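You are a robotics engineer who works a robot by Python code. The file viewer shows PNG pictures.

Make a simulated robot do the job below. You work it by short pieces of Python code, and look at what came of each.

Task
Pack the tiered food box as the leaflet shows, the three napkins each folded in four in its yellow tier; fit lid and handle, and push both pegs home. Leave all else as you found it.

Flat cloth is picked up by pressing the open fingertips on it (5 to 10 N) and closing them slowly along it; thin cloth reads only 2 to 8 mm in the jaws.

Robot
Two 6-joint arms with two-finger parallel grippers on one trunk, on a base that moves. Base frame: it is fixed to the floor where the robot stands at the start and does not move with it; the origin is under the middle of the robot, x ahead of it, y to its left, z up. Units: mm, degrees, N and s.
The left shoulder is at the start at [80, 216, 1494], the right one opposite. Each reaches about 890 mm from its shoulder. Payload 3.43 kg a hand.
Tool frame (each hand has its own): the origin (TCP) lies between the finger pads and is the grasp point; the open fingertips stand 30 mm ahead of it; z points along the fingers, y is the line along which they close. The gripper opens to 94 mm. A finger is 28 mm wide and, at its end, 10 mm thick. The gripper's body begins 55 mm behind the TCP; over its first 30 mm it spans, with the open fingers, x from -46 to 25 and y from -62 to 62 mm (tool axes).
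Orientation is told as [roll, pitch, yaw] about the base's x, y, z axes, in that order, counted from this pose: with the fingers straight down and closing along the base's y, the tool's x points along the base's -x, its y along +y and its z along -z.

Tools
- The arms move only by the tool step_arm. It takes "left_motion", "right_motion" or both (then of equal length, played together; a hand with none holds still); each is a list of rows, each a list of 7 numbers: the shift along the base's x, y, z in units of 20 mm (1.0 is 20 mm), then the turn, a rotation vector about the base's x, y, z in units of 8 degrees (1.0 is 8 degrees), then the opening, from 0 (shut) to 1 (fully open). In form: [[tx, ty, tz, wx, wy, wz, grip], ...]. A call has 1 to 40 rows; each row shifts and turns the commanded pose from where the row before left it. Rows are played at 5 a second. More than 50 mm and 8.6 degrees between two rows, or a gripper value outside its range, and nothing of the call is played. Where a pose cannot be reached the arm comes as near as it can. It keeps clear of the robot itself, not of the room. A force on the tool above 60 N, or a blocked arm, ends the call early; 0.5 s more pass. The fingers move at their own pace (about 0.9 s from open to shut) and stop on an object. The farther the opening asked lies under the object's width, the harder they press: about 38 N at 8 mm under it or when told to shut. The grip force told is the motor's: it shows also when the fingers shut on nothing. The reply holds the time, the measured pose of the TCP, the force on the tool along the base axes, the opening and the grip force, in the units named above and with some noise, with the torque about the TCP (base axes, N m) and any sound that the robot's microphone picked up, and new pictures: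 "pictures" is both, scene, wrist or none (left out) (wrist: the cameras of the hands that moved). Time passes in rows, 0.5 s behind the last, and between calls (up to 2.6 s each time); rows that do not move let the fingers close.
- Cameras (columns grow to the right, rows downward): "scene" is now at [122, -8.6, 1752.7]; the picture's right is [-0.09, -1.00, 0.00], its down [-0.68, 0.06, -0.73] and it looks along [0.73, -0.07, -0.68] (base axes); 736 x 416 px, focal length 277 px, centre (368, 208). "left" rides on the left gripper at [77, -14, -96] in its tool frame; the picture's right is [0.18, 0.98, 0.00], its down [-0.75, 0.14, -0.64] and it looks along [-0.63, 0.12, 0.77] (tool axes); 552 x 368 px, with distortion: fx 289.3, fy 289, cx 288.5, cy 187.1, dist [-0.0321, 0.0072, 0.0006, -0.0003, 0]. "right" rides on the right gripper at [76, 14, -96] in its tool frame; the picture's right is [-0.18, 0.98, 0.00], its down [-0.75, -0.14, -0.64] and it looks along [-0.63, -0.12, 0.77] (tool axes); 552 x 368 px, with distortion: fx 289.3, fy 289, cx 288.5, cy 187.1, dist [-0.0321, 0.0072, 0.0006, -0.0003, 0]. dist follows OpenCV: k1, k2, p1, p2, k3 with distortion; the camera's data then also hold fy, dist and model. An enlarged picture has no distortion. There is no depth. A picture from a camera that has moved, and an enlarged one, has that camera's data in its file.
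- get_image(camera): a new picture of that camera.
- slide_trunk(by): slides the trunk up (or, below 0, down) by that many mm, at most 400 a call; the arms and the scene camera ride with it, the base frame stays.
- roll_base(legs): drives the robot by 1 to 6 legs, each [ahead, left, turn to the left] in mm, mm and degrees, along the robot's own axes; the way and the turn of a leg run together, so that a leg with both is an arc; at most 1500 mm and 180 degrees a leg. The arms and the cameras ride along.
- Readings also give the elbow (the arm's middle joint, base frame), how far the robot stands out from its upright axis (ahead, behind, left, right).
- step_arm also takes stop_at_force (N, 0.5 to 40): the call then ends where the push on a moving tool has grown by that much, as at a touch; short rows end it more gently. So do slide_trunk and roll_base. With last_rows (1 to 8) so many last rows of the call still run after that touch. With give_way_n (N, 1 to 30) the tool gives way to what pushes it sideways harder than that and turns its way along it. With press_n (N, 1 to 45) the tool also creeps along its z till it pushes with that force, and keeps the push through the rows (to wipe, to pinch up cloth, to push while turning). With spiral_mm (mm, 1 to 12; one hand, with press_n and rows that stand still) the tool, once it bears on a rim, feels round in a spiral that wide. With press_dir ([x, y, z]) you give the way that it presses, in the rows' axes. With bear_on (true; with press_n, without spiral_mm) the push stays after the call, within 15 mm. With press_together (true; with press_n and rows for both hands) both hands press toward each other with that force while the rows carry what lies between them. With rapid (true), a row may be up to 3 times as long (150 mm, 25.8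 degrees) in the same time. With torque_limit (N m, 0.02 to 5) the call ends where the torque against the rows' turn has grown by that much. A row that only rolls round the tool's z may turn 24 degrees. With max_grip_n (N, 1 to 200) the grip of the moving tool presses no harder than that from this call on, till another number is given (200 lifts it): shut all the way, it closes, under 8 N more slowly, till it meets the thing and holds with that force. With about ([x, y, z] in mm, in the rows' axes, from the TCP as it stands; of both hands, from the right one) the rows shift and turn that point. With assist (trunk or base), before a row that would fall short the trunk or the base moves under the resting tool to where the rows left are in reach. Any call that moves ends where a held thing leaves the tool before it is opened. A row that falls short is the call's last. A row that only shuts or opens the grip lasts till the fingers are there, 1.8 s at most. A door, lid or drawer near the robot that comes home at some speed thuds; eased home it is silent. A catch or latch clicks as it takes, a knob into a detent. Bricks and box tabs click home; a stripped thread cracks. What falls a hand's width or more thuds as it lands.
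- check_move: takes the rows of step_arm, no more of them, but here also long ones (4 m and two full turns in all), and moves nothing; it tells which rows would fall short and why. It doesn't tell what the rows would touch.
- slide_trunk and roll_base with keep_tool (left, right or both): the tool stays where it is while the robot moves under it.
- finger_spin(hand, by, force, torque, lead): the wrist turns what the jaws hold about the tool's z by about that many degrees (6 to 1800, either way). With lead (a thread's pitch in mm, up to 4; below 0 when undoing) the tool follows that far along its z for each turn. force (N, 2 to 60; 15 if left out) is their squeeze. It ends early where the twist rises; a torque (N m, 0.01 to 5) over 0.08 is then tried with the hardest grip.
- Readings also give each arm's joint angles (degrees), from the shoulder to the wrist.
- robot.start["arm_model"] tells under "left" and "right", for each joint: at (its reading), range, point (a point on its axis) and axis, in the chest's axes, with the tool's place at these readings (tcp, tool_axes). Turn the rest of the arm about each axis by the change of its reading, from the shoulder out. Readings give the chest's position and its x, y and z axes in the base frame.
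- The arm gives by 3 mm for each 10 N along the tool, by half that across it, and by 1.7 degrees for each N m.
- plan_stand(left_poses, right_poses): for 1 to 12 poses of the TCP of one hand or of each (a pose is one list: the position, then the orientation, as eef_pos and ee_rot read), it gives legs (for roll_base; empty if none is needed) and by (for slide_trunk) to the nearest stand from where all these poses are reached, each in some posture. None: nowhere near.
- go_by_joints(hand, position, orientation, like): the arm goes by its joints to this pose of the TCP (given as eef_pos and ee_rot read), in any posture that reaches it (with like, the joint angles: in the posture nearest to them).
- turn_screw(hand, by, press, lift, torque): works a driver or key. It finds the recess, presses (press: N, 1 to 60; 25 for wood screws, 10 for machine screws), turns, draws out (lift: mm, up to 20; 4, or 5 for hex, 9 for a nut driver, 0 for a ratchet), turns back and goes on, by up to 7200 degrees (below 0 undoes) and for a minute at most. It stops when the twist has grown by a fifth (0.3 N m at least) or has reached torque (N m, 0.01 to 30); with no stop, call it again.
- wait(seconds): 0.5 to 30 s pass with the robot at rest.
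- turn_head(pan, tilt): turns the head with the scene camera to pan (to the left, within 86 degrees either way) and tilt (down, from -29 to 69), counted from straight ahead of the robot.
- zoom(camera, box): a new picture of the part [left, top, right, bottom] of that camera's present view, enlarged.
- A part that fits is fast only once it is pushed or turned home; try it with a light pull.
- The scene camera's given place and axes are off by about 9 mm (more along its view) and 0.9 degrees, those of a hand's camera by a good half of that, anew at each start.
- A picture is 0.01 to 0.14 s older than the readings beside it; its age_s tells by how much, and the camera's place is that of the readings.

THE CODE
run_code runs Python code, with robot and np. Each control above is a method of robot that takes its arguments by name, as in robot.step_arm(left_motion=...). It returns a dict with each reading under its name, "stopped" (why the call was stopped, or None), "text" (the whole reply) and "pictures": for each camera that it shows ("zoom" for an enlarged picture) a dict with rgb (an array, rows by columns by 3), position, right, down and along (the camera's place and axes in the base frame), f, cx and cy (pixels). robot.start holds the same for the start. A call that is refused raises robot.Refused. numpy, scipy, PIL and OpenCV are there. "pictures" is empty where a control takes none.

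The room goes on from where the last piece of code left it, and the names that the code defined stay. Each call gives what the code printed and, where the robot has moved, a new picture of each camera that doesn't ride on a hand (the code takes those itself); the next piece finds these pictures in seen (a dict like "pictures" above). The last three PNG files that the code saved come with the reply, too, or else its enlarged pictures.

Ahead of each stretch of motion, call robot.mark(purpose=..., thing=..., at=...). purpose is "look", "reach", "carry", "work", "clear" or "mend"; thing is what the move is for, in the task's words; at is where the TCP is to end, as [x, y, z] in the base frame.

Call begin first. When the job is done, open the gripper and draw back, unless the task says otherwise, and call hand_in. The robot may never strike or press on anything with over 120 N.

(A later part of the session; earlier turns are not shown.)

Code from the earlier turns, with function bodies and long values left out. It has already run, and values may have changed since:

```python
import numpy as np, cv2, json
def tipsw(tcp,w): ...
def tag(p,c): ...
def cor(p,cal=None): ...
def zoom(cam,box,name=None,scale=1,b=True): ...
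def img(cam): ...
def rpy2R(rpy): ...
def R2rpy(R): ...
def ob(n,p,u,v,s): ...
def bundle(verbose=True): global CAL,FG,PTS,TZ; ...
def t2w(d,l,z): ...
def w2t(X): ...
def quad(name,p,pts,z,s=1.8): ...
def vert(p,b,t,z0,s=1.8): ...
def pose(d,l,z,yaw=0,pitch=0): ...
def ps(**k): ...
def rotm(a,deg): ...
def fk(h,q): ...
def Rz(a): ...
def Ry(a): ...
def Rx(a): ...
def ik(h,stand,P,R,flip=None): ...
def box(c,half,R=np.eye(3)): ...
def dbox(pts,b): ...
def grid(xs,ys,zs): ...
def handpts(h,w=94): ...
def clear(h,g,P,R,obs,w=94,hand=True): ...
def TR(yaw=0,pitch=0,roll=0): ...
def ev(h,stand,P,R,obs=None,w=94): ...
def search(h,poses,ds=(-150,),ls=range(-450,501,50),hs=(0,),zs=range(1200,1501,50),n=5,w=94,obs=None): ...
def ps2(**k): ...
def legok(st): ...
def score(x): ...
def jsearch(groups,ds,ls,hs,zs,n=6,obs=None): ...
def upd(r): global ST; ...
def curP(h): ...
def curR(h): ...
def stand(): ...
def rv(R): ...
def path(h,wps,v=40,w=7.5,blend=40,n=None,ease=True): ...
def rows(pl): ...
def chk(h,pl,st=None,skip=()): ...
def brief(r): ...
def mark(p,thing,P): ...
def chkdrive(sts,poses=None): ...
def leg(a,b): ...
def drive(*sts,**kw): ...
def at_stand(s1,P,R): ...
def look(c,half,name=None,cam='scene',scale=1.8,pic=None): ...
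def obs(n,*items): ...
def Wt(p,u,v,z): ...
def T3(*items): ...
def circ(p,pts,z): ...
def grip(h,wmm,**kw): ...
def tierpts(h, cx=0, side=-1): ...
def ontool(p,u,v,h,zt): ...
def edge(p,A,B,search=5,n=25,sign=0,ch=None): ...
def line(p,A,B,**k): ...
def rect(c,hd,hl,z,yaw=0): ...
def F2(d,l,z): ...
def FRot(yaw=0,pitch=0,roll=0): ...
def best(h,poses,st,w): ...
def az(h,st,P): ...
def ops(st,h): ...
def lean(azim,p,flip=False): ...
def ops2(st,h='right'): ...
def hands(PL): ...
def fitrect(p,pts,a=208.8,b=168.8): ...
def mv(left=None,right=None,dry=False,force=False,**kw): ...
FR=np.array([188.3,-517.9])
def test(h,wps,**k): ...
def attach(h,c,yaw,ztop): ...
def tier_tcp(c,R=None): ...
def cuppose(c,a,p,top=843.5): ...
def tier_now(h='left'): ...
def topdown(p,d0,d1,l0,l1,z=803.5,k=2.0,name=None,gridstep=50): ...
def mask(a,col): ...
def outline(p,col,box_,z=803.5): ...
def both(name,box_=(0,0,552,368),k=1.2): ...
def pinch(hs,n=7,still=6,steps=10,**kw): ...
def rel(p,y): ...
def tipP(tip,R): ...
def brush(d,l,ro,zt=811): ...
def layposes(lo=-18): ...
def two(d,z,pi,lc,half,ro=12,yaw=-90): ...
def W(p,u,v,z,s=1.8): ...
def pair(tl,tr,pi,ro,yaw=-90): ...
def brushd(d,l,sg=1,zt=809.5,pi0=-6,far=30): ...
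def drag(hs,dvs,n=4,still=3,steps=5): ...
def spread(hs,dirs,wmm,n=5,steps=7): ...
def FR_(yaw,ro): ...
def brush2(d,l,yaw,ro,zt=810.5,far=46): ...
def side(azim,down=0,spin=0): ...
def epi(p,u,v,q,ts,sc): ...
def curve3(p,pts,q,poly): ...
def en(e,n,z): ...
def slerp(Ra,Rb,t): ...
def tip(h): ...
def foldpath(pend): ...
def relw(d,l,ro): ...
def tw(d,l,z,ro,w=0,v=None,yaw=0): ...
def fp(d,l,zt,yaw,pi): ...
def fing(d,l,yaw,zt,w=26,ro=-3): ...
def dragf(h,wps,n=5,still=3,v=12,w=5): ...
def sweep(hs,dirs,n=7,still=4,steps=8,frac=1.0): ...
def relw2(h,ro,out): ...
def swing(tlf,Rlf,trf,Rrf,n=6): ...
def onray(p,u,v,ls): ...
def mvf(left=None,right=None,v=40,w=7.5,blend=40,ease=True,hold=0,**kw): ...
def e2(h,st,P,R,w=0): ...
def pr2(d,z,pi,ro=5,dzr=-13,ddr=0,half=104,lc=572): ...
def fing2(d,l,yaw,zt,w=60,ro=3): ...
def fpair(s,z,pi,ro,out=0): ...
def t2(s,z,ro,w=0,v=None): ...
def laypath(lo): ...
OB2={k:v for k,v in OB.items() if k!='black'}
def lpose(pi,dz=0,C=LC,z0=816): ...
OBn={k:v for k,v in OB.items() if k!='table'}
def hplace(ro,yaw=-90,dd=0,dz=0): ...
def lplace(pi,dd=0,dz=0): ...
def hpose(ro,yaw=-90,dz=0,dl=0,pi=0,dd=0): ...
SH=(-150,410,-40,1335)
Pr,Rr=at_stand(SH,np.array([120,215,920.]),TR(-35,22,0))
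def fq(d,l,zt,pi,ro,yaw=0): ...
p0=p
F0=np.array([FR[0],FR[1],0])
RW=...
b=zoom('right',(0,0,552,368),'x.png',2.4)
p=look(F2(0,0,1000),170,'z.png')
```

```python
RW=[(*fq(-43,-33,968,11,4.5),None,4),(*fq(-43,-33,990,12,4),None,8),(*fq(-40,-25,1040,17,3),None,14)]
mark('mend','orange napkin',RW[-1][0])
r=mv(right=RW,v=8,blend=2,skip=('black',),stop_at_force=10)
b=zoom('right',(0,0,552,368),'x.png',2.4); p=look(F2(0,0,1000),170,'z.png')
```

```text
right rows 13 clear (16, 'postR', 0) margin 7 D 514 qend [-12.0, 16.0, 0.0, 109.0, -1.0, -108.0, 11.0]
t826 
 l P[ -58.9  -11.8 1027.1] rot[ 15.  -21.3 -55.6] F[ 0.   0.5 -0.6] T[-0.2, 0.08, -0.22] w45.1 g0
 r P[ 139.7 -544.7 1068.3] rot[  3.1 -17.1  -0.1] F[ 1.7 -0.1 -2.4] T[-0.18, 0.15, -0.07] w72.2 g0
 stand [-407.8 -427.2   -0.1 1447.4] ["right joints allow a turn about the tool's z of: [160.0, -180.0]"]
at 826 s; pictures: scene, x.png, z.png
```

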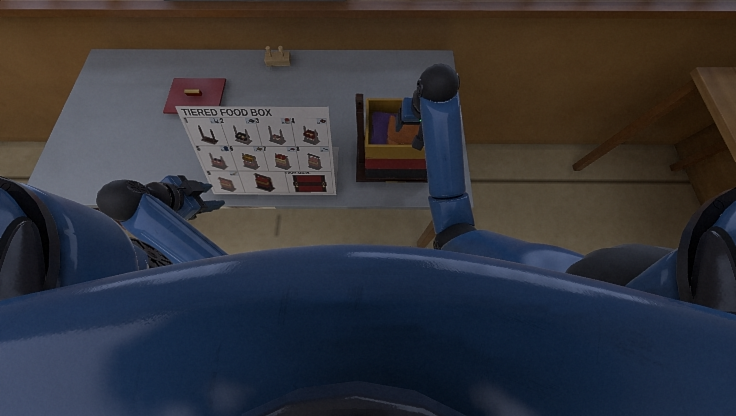

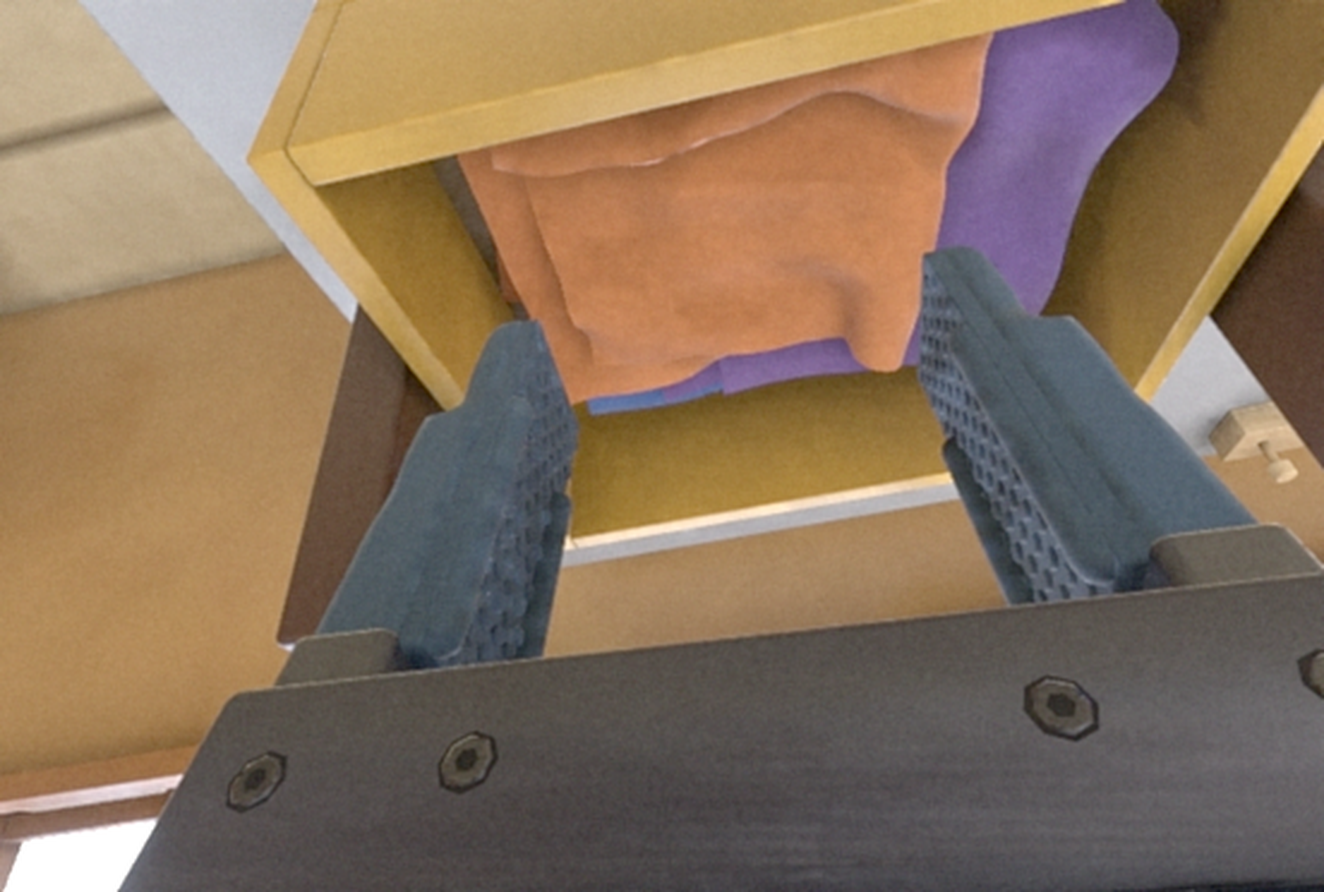

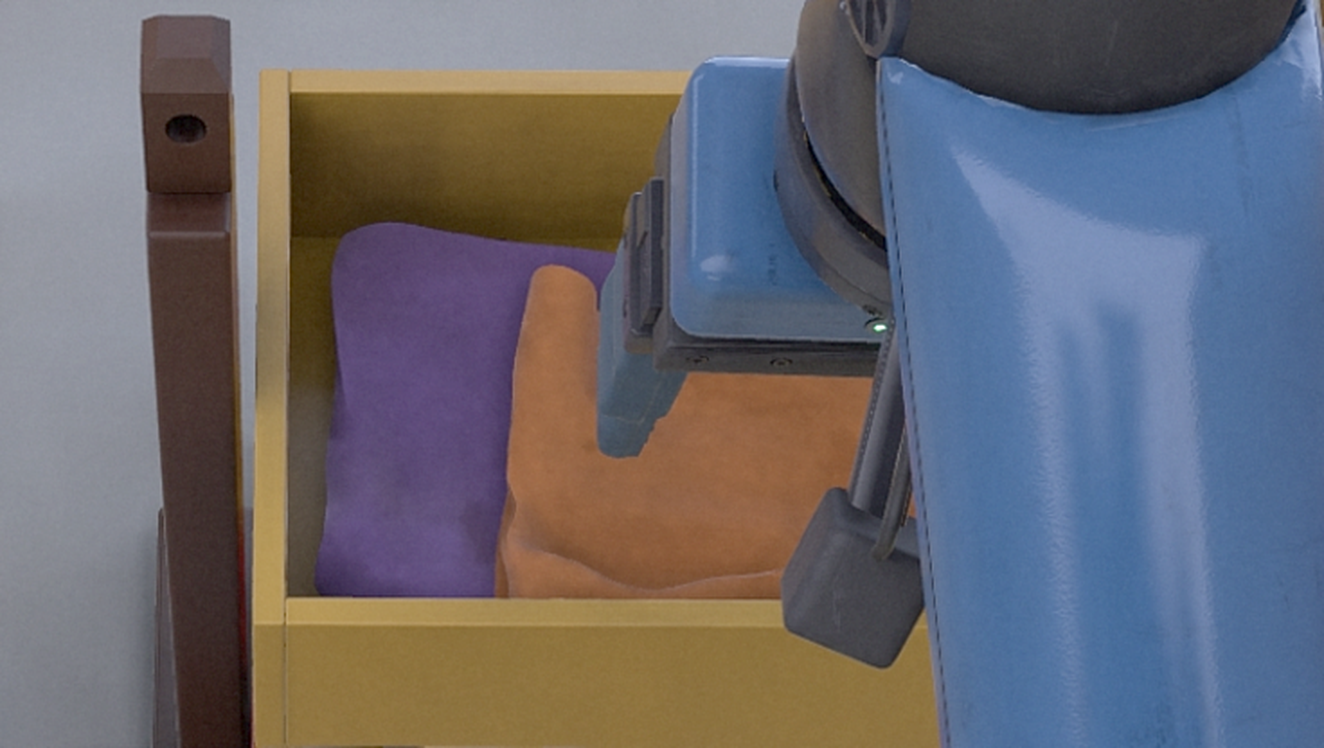

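```python
print('A',Wt(b,593,364,973)-F0,'B',Wt(b,575,403,968)-F0,'C',Wt(b,503,301,959.5)-F0,'fold',Wt(b,885,372,988)-F0,Wt(b,800,342,978)-F0,'ridge',Wt(b,620,168,988)-F0,Wt(b,850,93,990)-F0)
b2=zoom('right',(170,30,410,190),'x.png',2.4)
_=topdown(b,FR[0]-90,FR[0]+95,FR[1]-110,FR[1]+110,name='y.png',k=4.5,z=974,gridstep=25)
```

```text
A [ 29.1 -73.4 973. ] B [ 54.1 -87.7 968. ] C [  5.5 -97.  959.5] fold [ 44.6  25.5 988. ] [ 32.5  -1.7 978. ] ridge [-50.9 -43.7 988. ] [-58.1   9.5 990. ]
at 826 s; pictures: x.png, y.png
```

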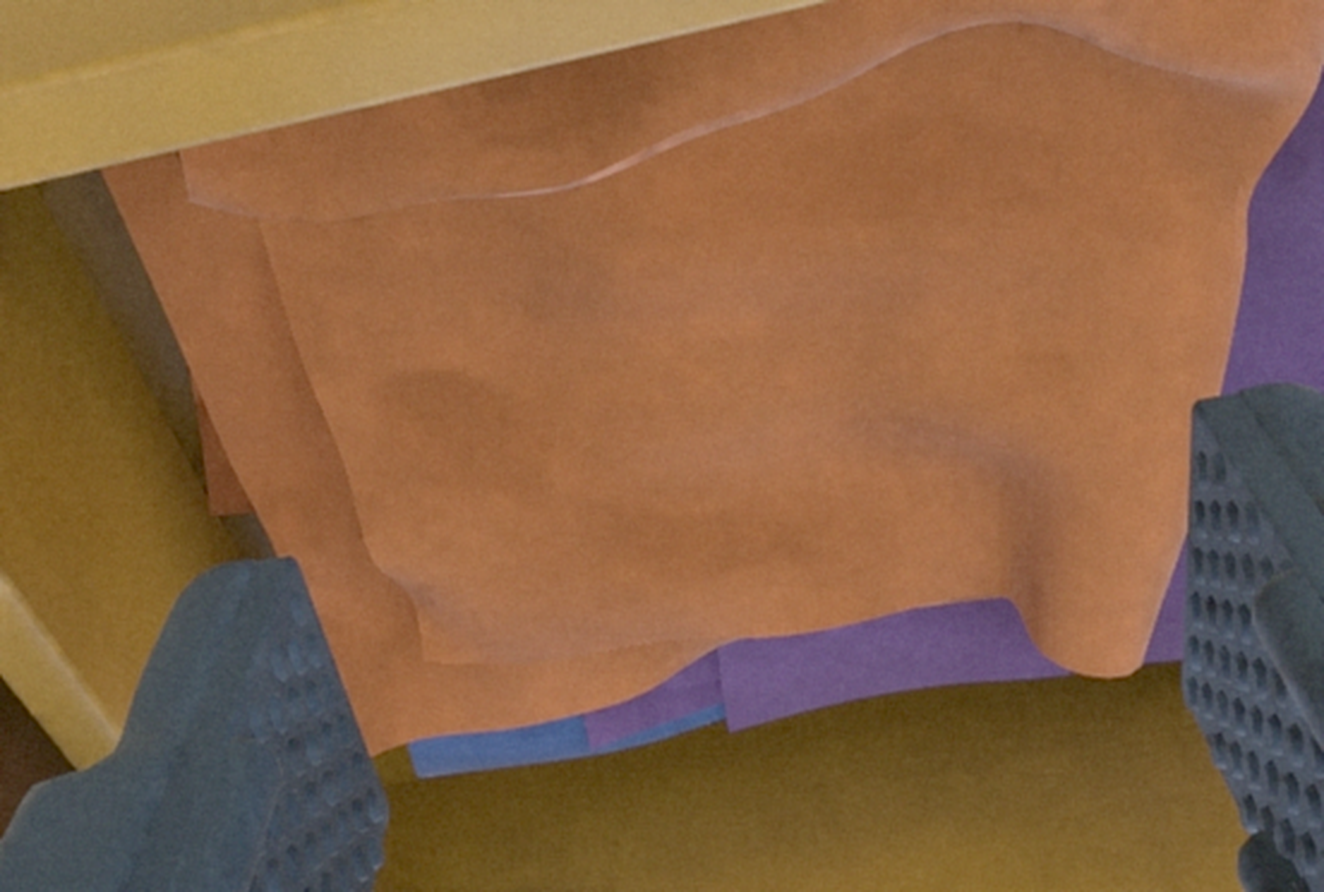

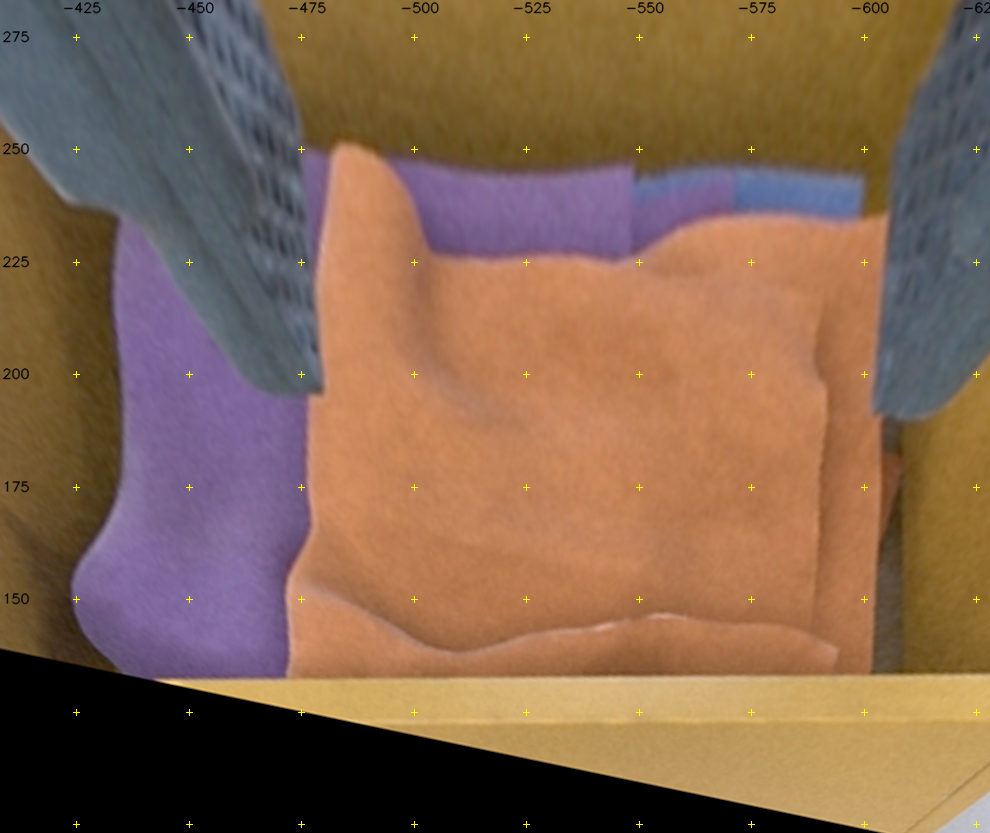

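```python
RW=[(*fq(20,-55,1025,14,-12),10,20),(*fq(52,-71,995,12,-15),0,14),(*fq(52,-71,966,12,-15),0,6),(*fq(27,-70,966,12,-15),0,4),(*fq(27,-66,990,12,-15),0,8),(*fq(-20,-30,1045,18,-5),0,20)]
PL=mv(right=RW,v=20,blend=4,skip=('black',),dry=True)
print([ (e['c'],e['k']) for x in PL['right'] for e in [ev('right',stand(),x[0],x[1],OB2,x[2]*94)]])
```

```text
right rows 26 clear (11, 'postR', 8) margin 7 D 592 qend [-15.0, 20.0, 0.0, 105.0, -10.0, -108.0, 11.0]
every row is in reach
[(31, 'postR'), (30, 'postR'), (29, 'tenR'), (26, 'tenR'), (24, 'tenR'), (21, 'tenR'), (17, 'tenR'), (14, 'tenR'), (11, 'postR'), (11, 'postR'), (11, 'postR'), (11, 'postR'), (11, 'postR'), (11, 'postR'), (12, 'postR'), (12, 'postR'), (12, 'postR'), (12, 'postR'), (12, 'postR'), (13, 'postR'), (15, 'postR'), (16, 'postR'), (21, 'tenR'), (26, 'tenR'), (32, 'tenR'), (40, 'tenR'), (44, 'tenR')]
at 826 s; pictures: scene
```

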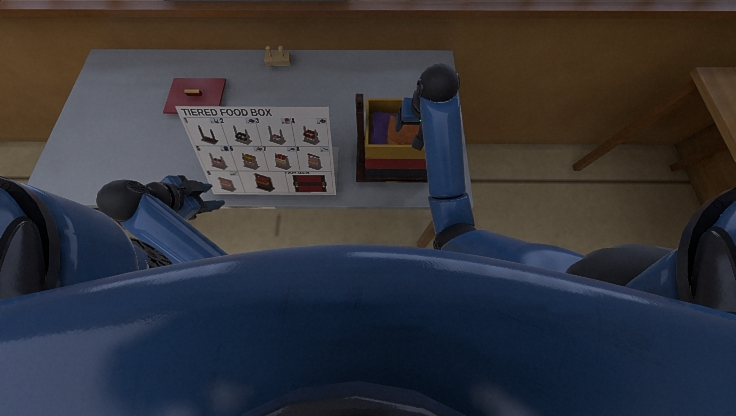

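```python
RW=[(*fq(15,-50,1030,14,-14),4,14),(*fq(52,-72,995,12,-19),0,14),(*fq(52,-73,966.5,12,-19),0,6),(*fq(27,-72,966.5,12,-19),0,4),(*fq(27,-68,990,12,-19),0,8),(*fq(-30,-30,1045,18,-8),0,20)]
mark('mend','orange napkin',RW[3][0])
r=mv(right=RW,v=20,blend=4,skip=('black',),stop_at_force=10)
b=zoom('right',(0,0,552,368),'x.png',2.4); p=look(F2(0,0,1000),170,'z.png')
_=topdown(b,FR[0]-90,FR[0]+95,FR[1]-110,FR[1]+110,name='y.png',k=4.5,z=972,gridstep=25)
```

```text
right rows 28 clear (16, 'postR', 12) margin 6 D 597 qend [-17.0, 19.0, 0.0, 106.0, -14.0, -109.0, 12.0]
t838 
 l P[ -59.2  -11.9 1027.3] rot[ 15.  -21.3 -55.6] F[ 0.1  0.4 -0.5] T[-0.19, 0.08, -0.22] w45.1 g0
 r P[ 149.6 -544.1 1073.3] rot[ -8.  -18.1   0.6] F[ 0.5 -1.1 -2. ] T[0.01, 0.01, 0.13] w0.0 g29
 stand [-408.2 -427.4   -0.1 1447.4] ["right joints allow a turn about the tool's z of: [160.0, -180.0]"]
at 838 s; pictures: scene, x.png, z.png, y.png
```

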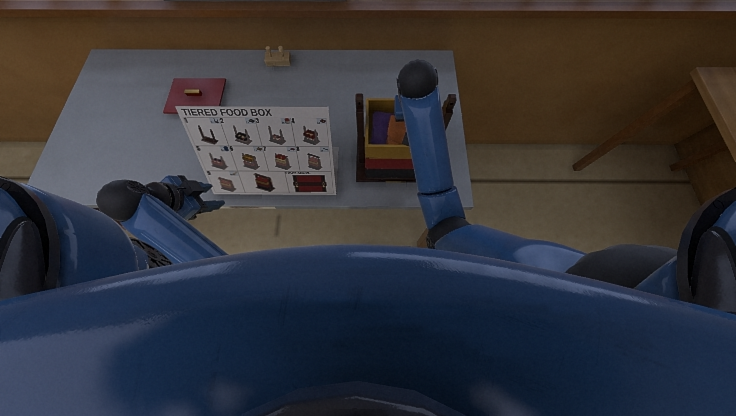

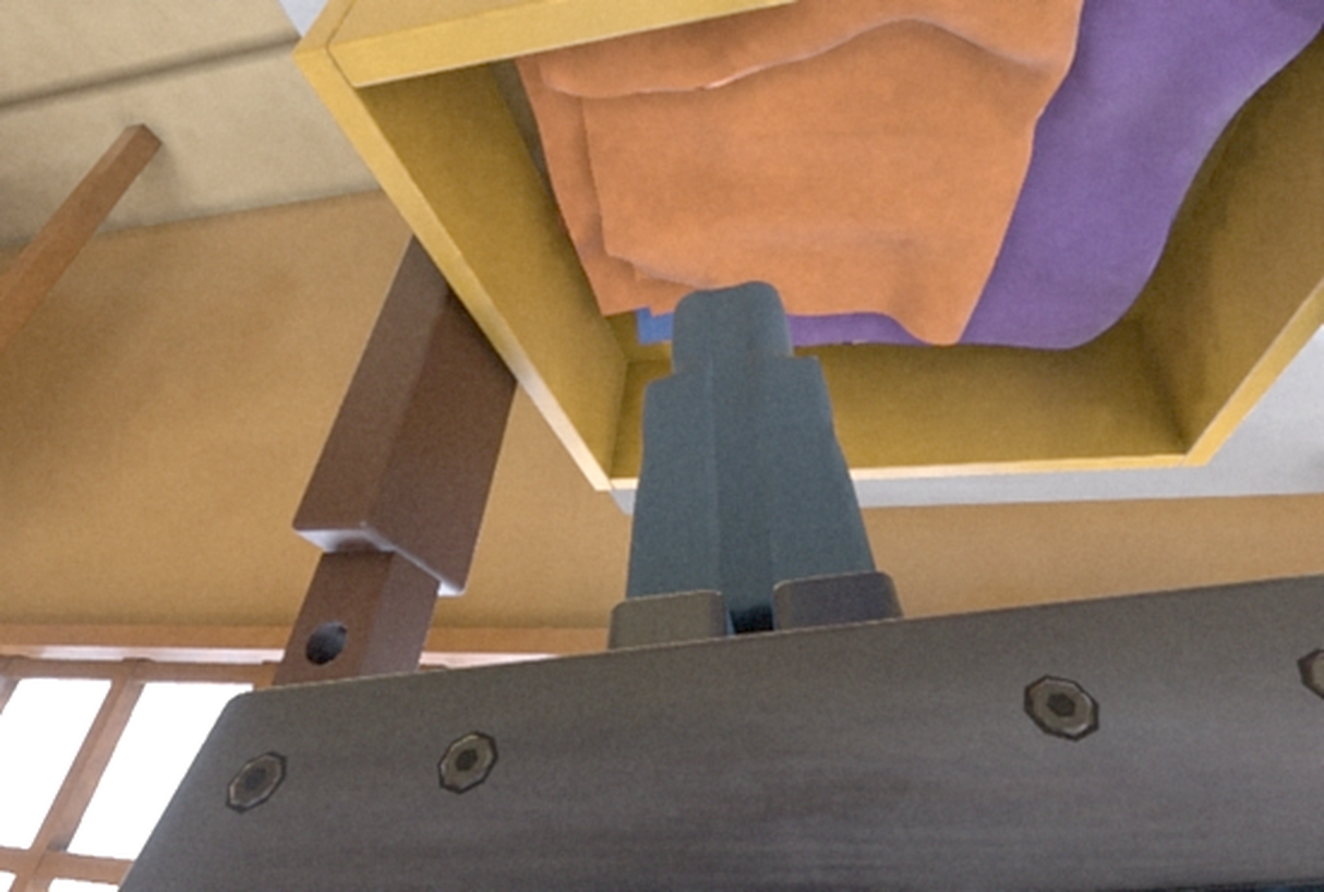

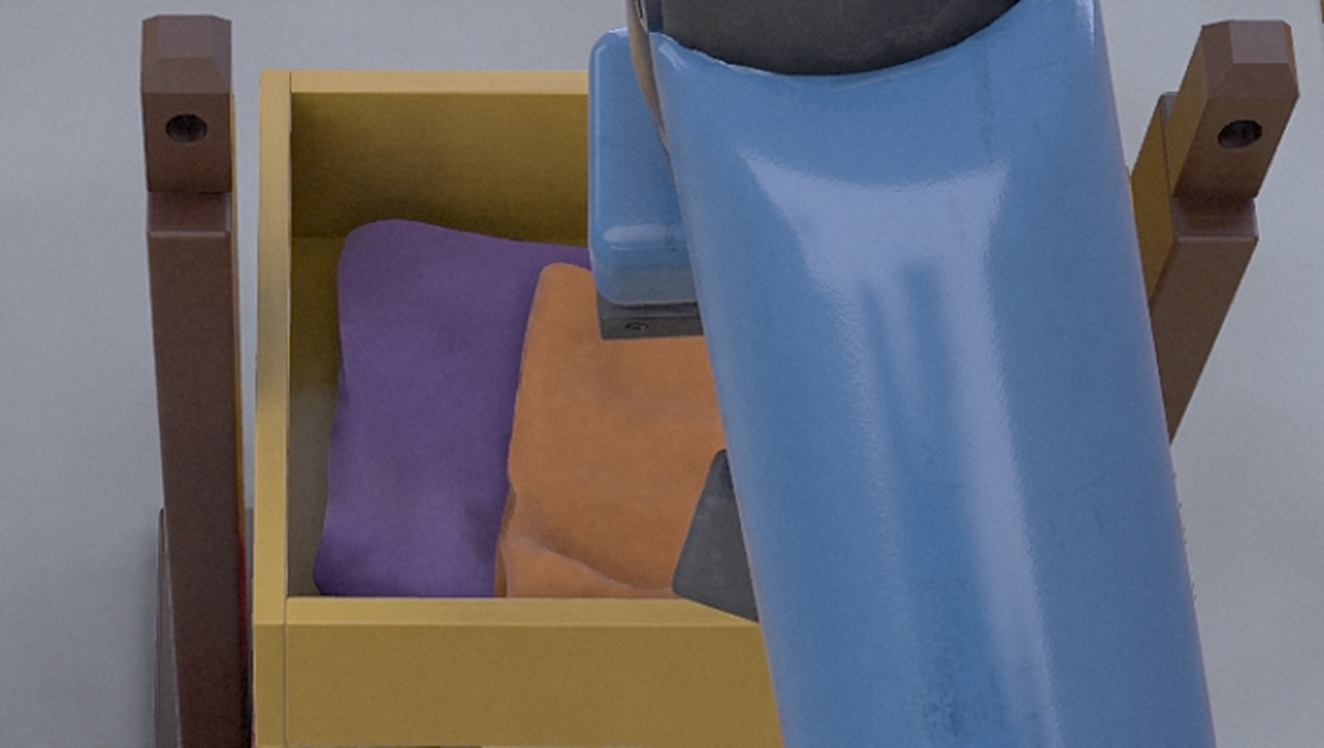

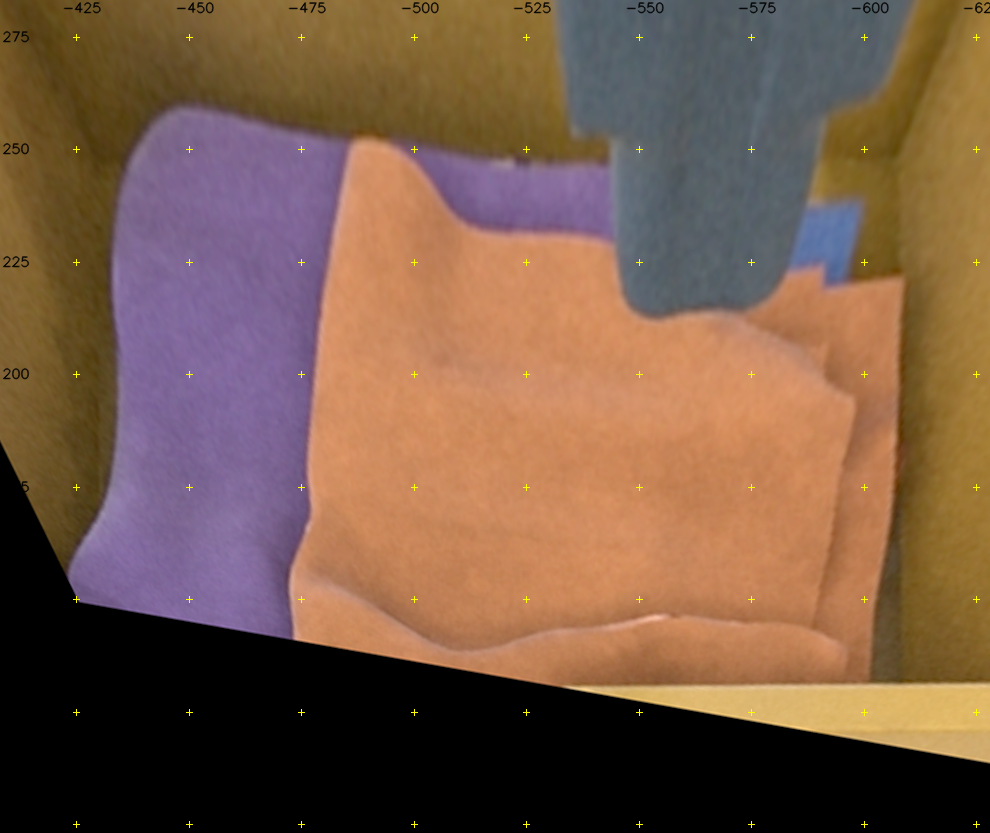

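```python
b2=zoom('right',(220,80,340,160),'x.png',2.4)
RW=[(*fq(-150,10,1048,26,0),40),(Pr,Rr,70)]
mark('clear','orange napkin',Pr)
r=mv(right=RW,v=30,w=7,skip=('black',),quiet=True)
p=look(F2(0,0,1000),170,'z.png')
```

```text
t840 
 l P[ -59.2  -11.8 1027.2] rot[ 15.  -21.3 -55.6] F[-0.1  1.1 -1.2] T[-0.28, -0.0, -0.28] w45.1 g0
 r P[ -76.7 -403.3 1032.3] rot[ 13.1 -18.1   2.7] F[1.8 0.  0.9] T[0.01, 0.1, 0.1] w69.9 g0
 stand [-408.2 -427.3   -0.1 1447.4] ["right joints allow a turn about the tool's z of: [130.0, -210.0]"]
at 840 s; pictures: scene, x.png, z.png
```

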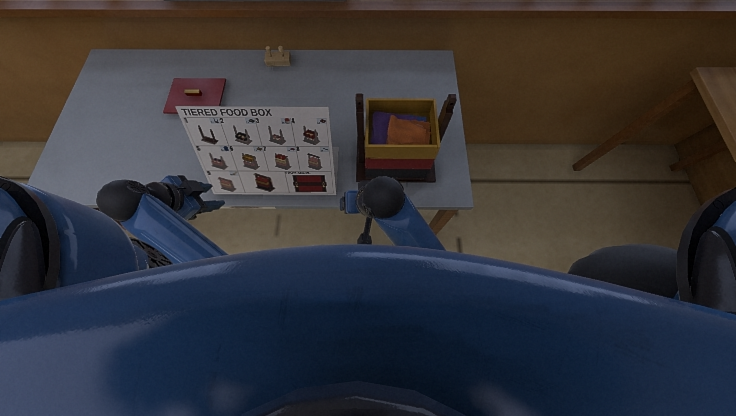

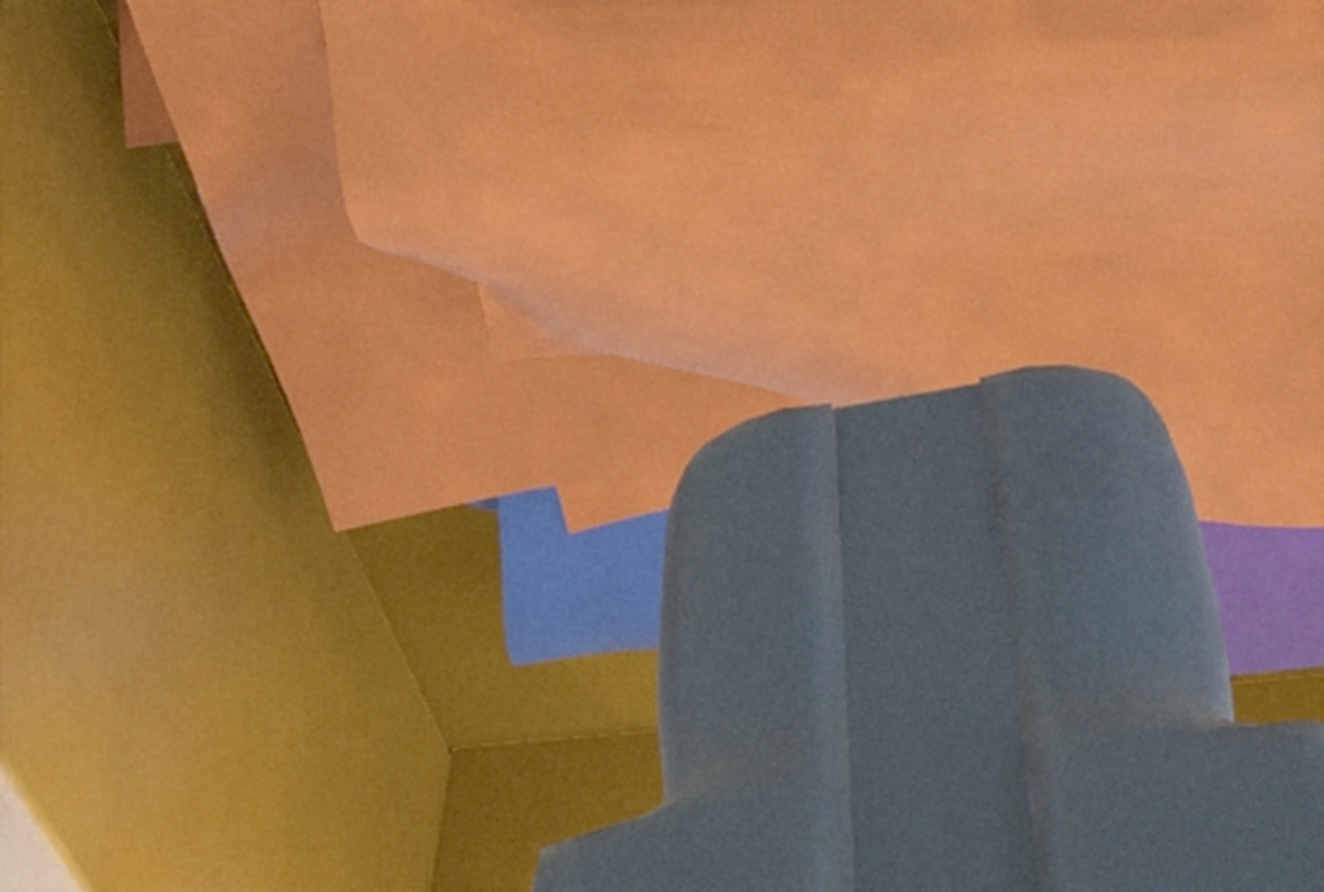

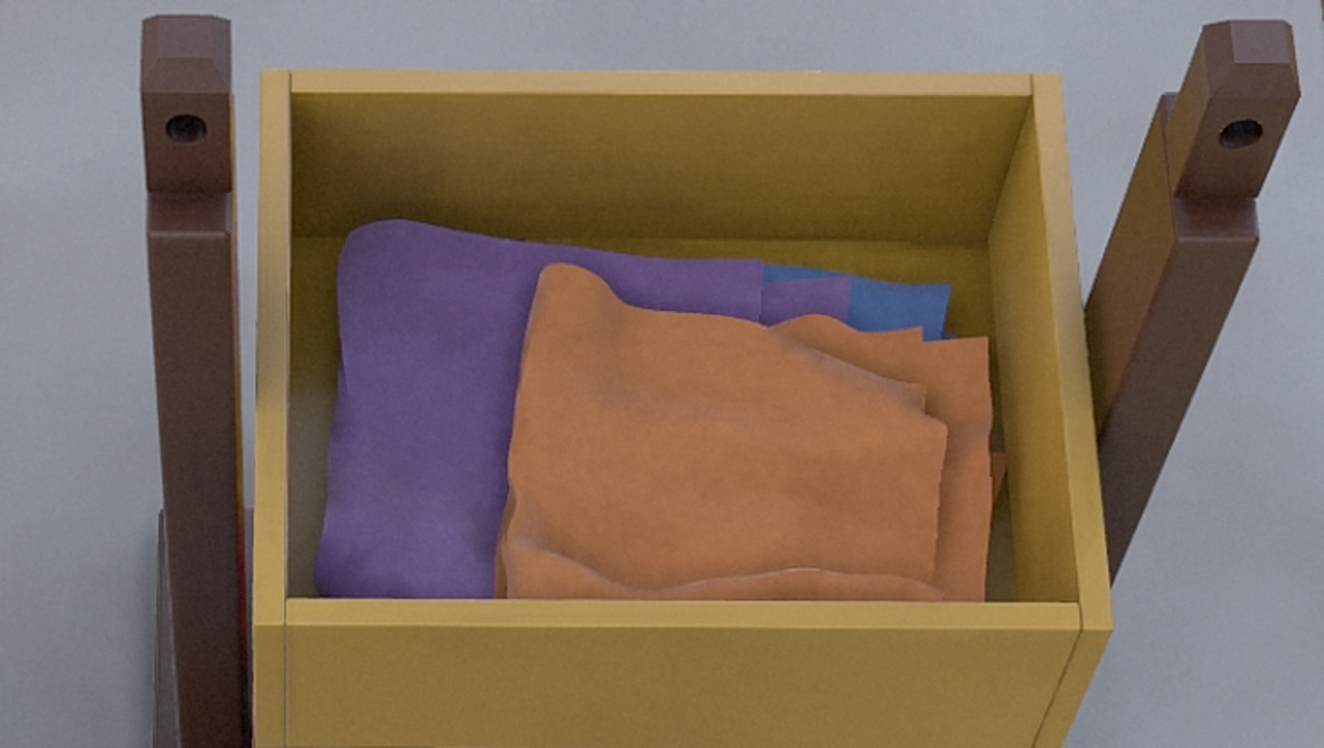

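```python
chkdrive([(-400,230,0),SH[:3],SH])
print(leg((-400,230,0),SH[:3]))
mark('reach','lid',lpose(35)[0])
r=drive((-400,230,0),SH[:3])
r=upd(robot.slide_trunk(by=SH[3]-stand()[3])); brief(r)
```

```text
left drive clear (91, 'table', 2, np.float64(1.0)) ends [384.3 504.7 914.8] [ 15.  -21.3 -95.5]
right drive clear (48, 'leaf', 2, np.float64(1.0)) ends [119.7 215.7 919.9] [ 13.1 -18.1 -37.2]
[176.93078239660647, 259.8955601369662, -40.0]
t847 
 l P[ 378.6  551.3 1026.8] rot[ 14.9 -21.3 -94. ] F[ 0.  -0.4 -2.2] T[-0.09, 0.11, -0.11] w45.1 g0
 r P[ 121.8  255.  1031.6] rot[ 13.  -17.8 -35.7] F[-0.5 -2.1  0.4] T[0.1, 0.15, 0.17] w69.9 g0
 stand [-152.6  442.4  -38.5 1447.4] 
t849 
 l P[377.3 551.5 915.2] rot[ 15.1 -21.3 -94. ] F[-0.6  0.3 -0.9] T[-0.25, 0.0, -0.11] w45.1 g0
 r P[121.  255.  920.2] rot[ 13.  -17.8 -35.7] F[-0.  -1.   1.7] T[-0.1, 0.25, 0.19] w69.9 g0
 stand [-154.3  442.6  -38.5 1335.3]
at 849 s; pictures: scene
```

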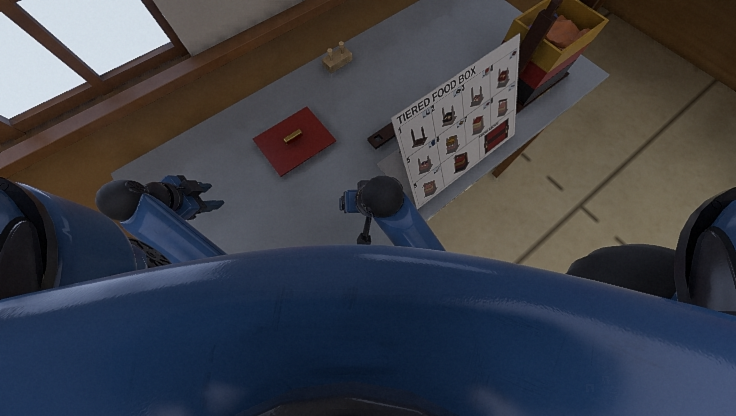

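```python
p=look((461,263,815),170,'z.png'); _=topdown(p,350,570,140,390,name='y.png',k=4,z=813,gridstep=50)
p1=look((461,263,825),60,'x.png')
print(ev('left',stand(),*hpose(-25,pi=-5),OBn,62),ev('right',stand(),*lpose(35),OBn,75),ev('right',stand(),*lpose(25),OBn,75))
```

```text
{'q': [-24.0, 48.0, 0.0, 32.0, 18.0, -60.0, -33.0], 'm': 30, 'c': 26, 'k': 'leaf', 'D': 675} {'q': [-43.0, 35.0, 0.0, 54.0, -3.0, -54.0, 5.0], 'm': 52, 'c': 95, 'k': 'leaf', 'D': 640} {'q': [-42.0, 43.0, 0.0, 42.0, -2.0, -60.0, 4.0], 'm': 40, 'c': 94, 'k': 'leaf', 'D': 662}
at 849 s; pictures: z.png, y.png, x.png
```

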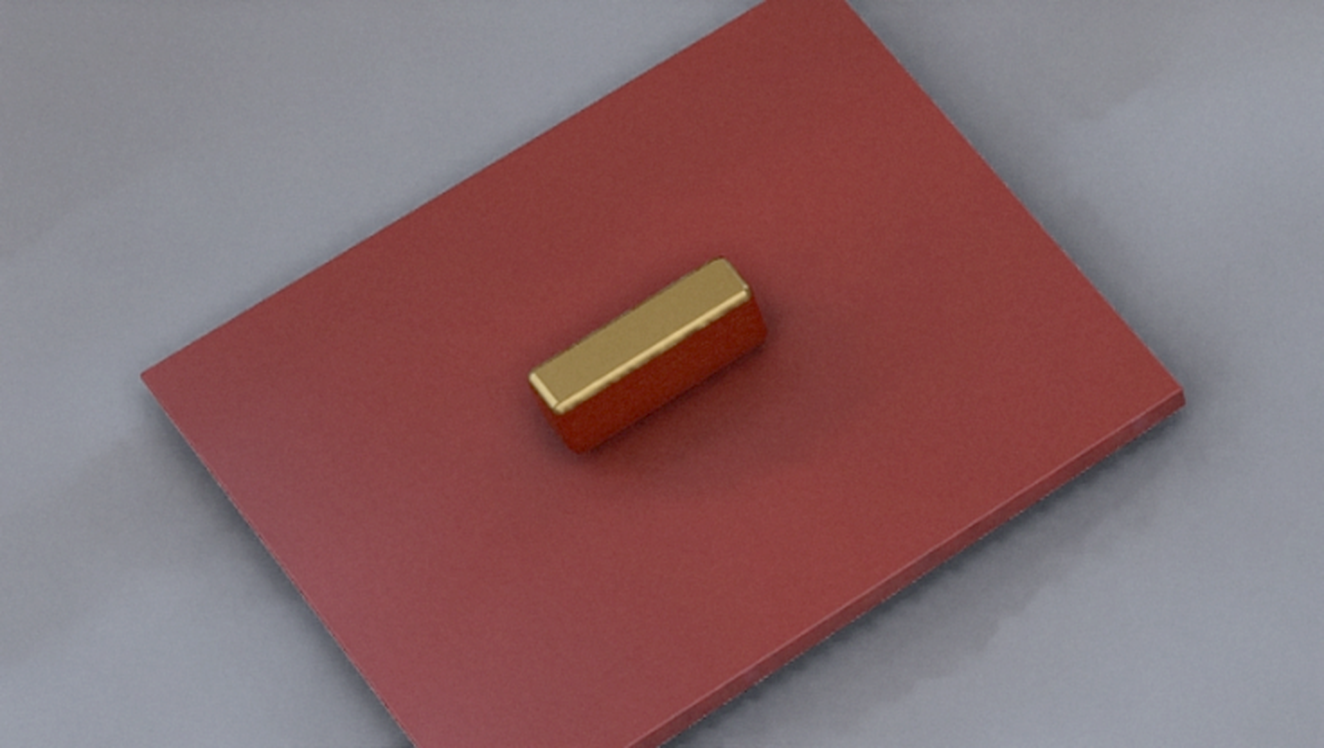

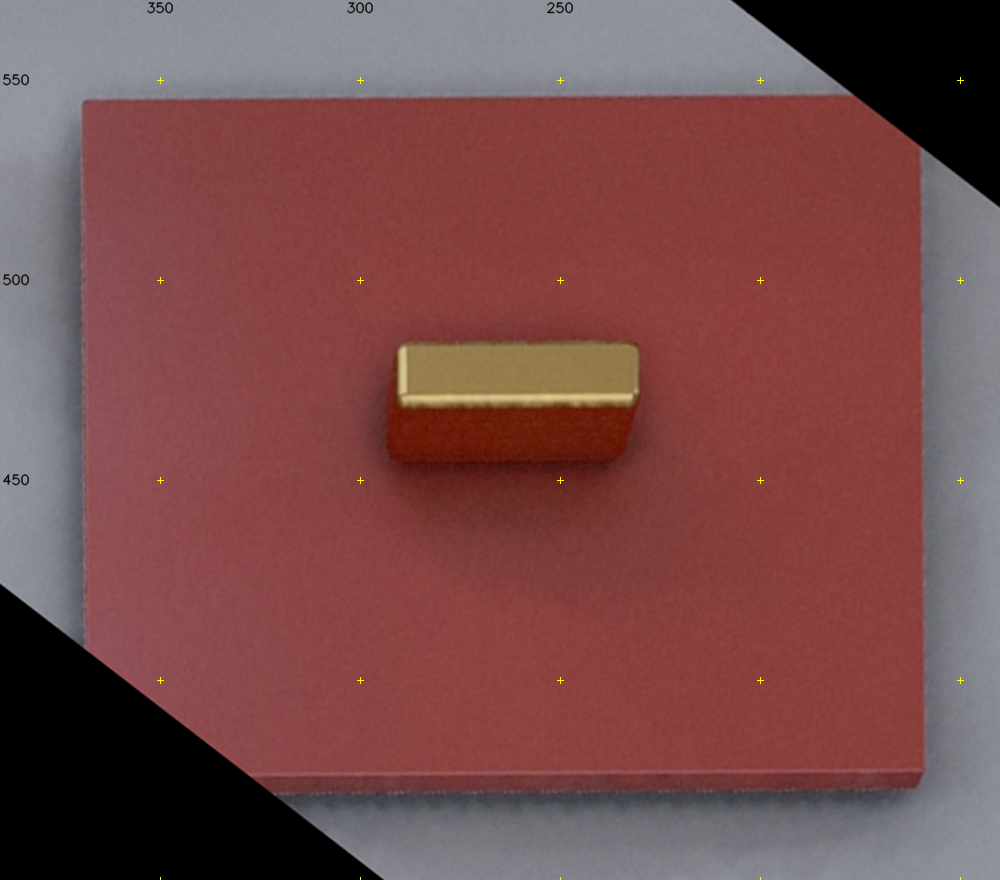

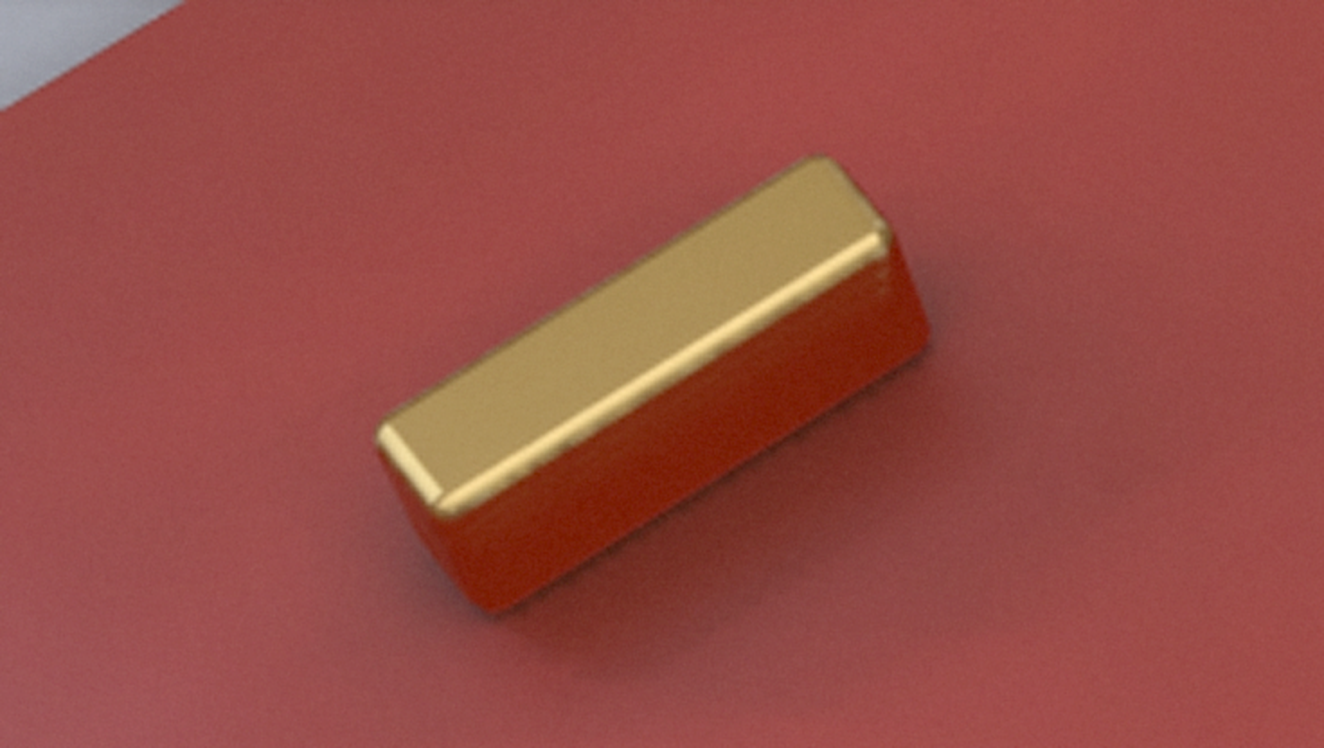

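```python
R=TR(0.2,30,0); Tg=np.array([464.5,263.7,819.8]); 
RW=[(np.array([300,262,915.]),TR(-12,27,0),80),(tipP(Tg-R[:,2]*42,R),R,82)]
mark('reach','lid',tipP(Tg,R))
r=mv(right=RW,v=35,w=7)
b=zoom('right',(0,0,552,368),'x.png',2.4); _=topdown(b,420,510,200,330,name='y.png',k=7,z=832,gridstep=25)
```

```text
right rows 11 clear (73, 'table', 11) margin 14 D 618 qend [-43.0, 34.0, 0.0, 63.0, -2.0, -67.0, 4.0]
t852 
 l P[377.5 551.4 914.8] rot[ 15.  -21.3 -94. ] F[-0.7  0.1 -1. ] T[-0.23, 0.01, -0.09] w45.1 g0
 r P[428.6 263.2 881.3] rot[  0.  -29.9   0.3] F[-0.6 -0.9  0.2] T[-0.11, 0.14, 0.2] w81.0 g0
 stand [-154.1  442.6  -38.5 1335.3] ["right joints allow a turn about the tool's z of: [160.0, -170.0]"]
at 852 s; pictures: scene, x.png, y.png
```

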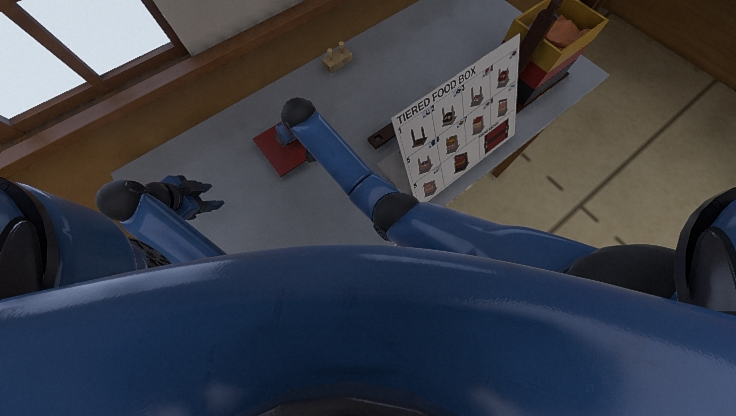

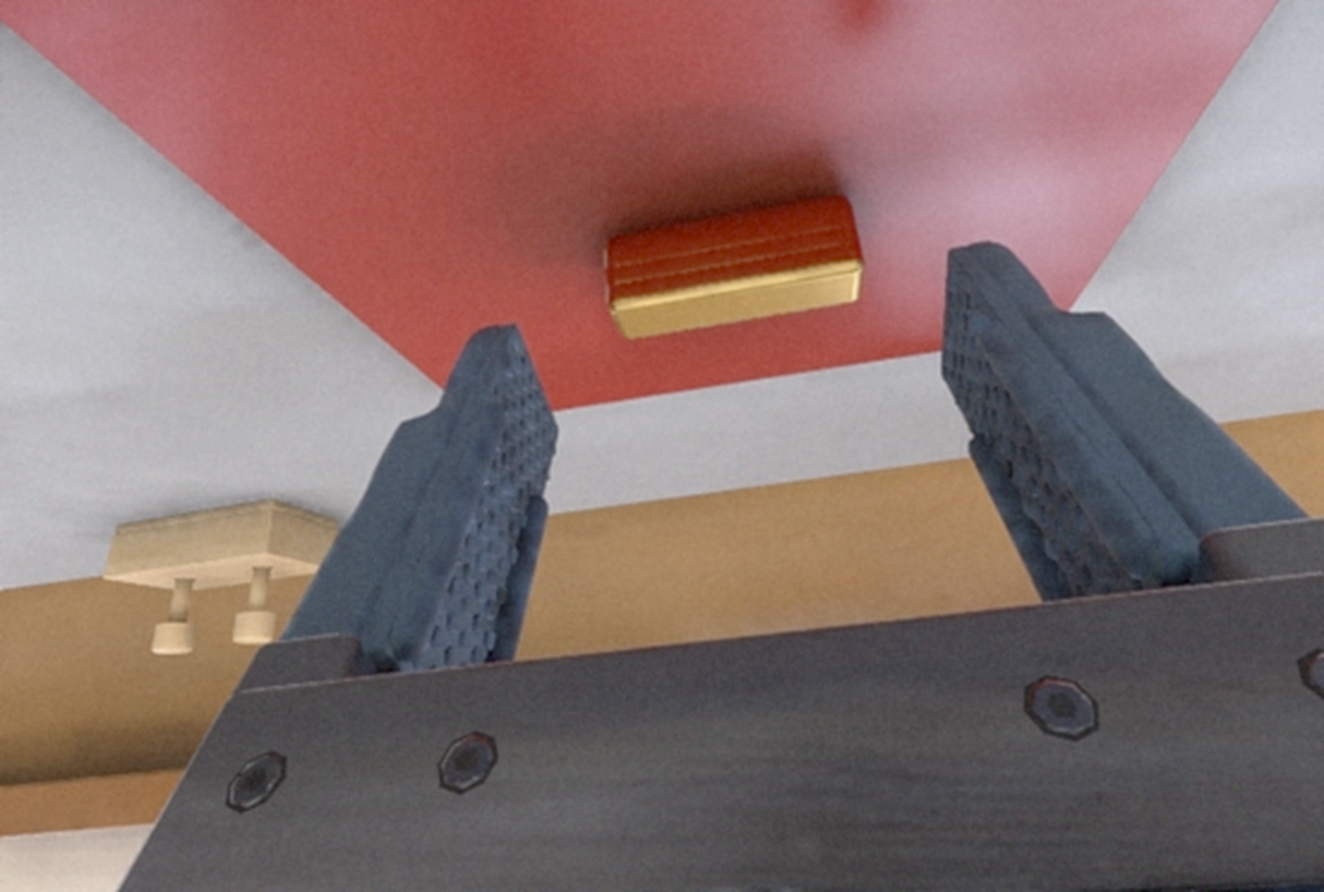

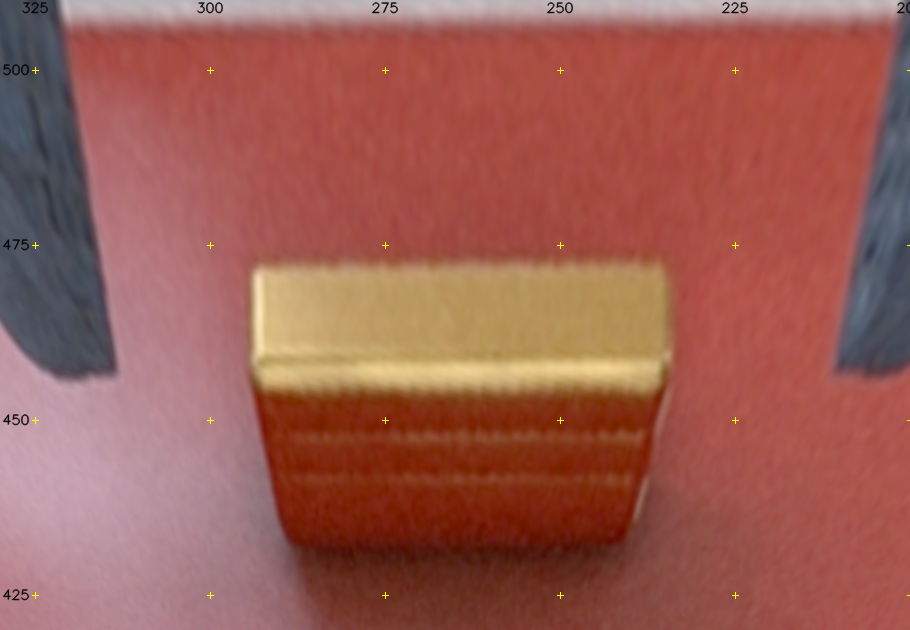

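```python
pegR1=zoom('right',(35,195,155,285),'z.png',2.4); pegS1=look((651,-40,850),70,'y.png')
print(Wt(b,610,238,813),Wt(b,845,196,813))
Tg=np.array([464.5,264,819.8])
r=mv(right=[(tipP(Tg-R[:,2]*10,R),R,82,10),(tipP(Tg,R),R,82,4)],v=10,quiet=True,stop_at_force=8)
r=grip('right',0)
b=zoom('right',(0,0,552,368),'x.png',2.4)
```

```text
[455.6 235.8 813. ] [455.8 293.3 813. ]
t854 
 l P[377.  551.5 915.1] rot[ 15.  -21.3 -94.1] F[-0.7  0.1 -0.9] T[-0.23, -0.0, -0.1] w45.1 g0
 r P[448.6 264.4 846.8] rot[  0.  -30.    0.2] F[-0.2 -0.8  2.6] T[-0.04, 0.12, 0.16] w81.0 g0
 stand [-154.9  442.7  -38.5 1335.3] ["right joints allow a turn about the tool's z of: [160.0, -170.0]"]
t855 
 l P[377.  551.5 915.1] rot[ 15.  -21.3 -94.1] F[-0.8  0.3 -0.9] T[-0.23, 0.01, -0.1] w45.1 g0
 r P[448.6 264.5 846.8] rot[  0.  -30.1   0.2] F[-0.6 -0.9  2.9] T[-0.1, 0.07, 0.05] w59.6 g38
 stand [-154.8  442.6  -38.5 1335.3] ["right joints allow a turn about the tool's z of: [160.0, -170.0]"]
at 855 s; pictures: scene, z.png, y.png, x.png
```

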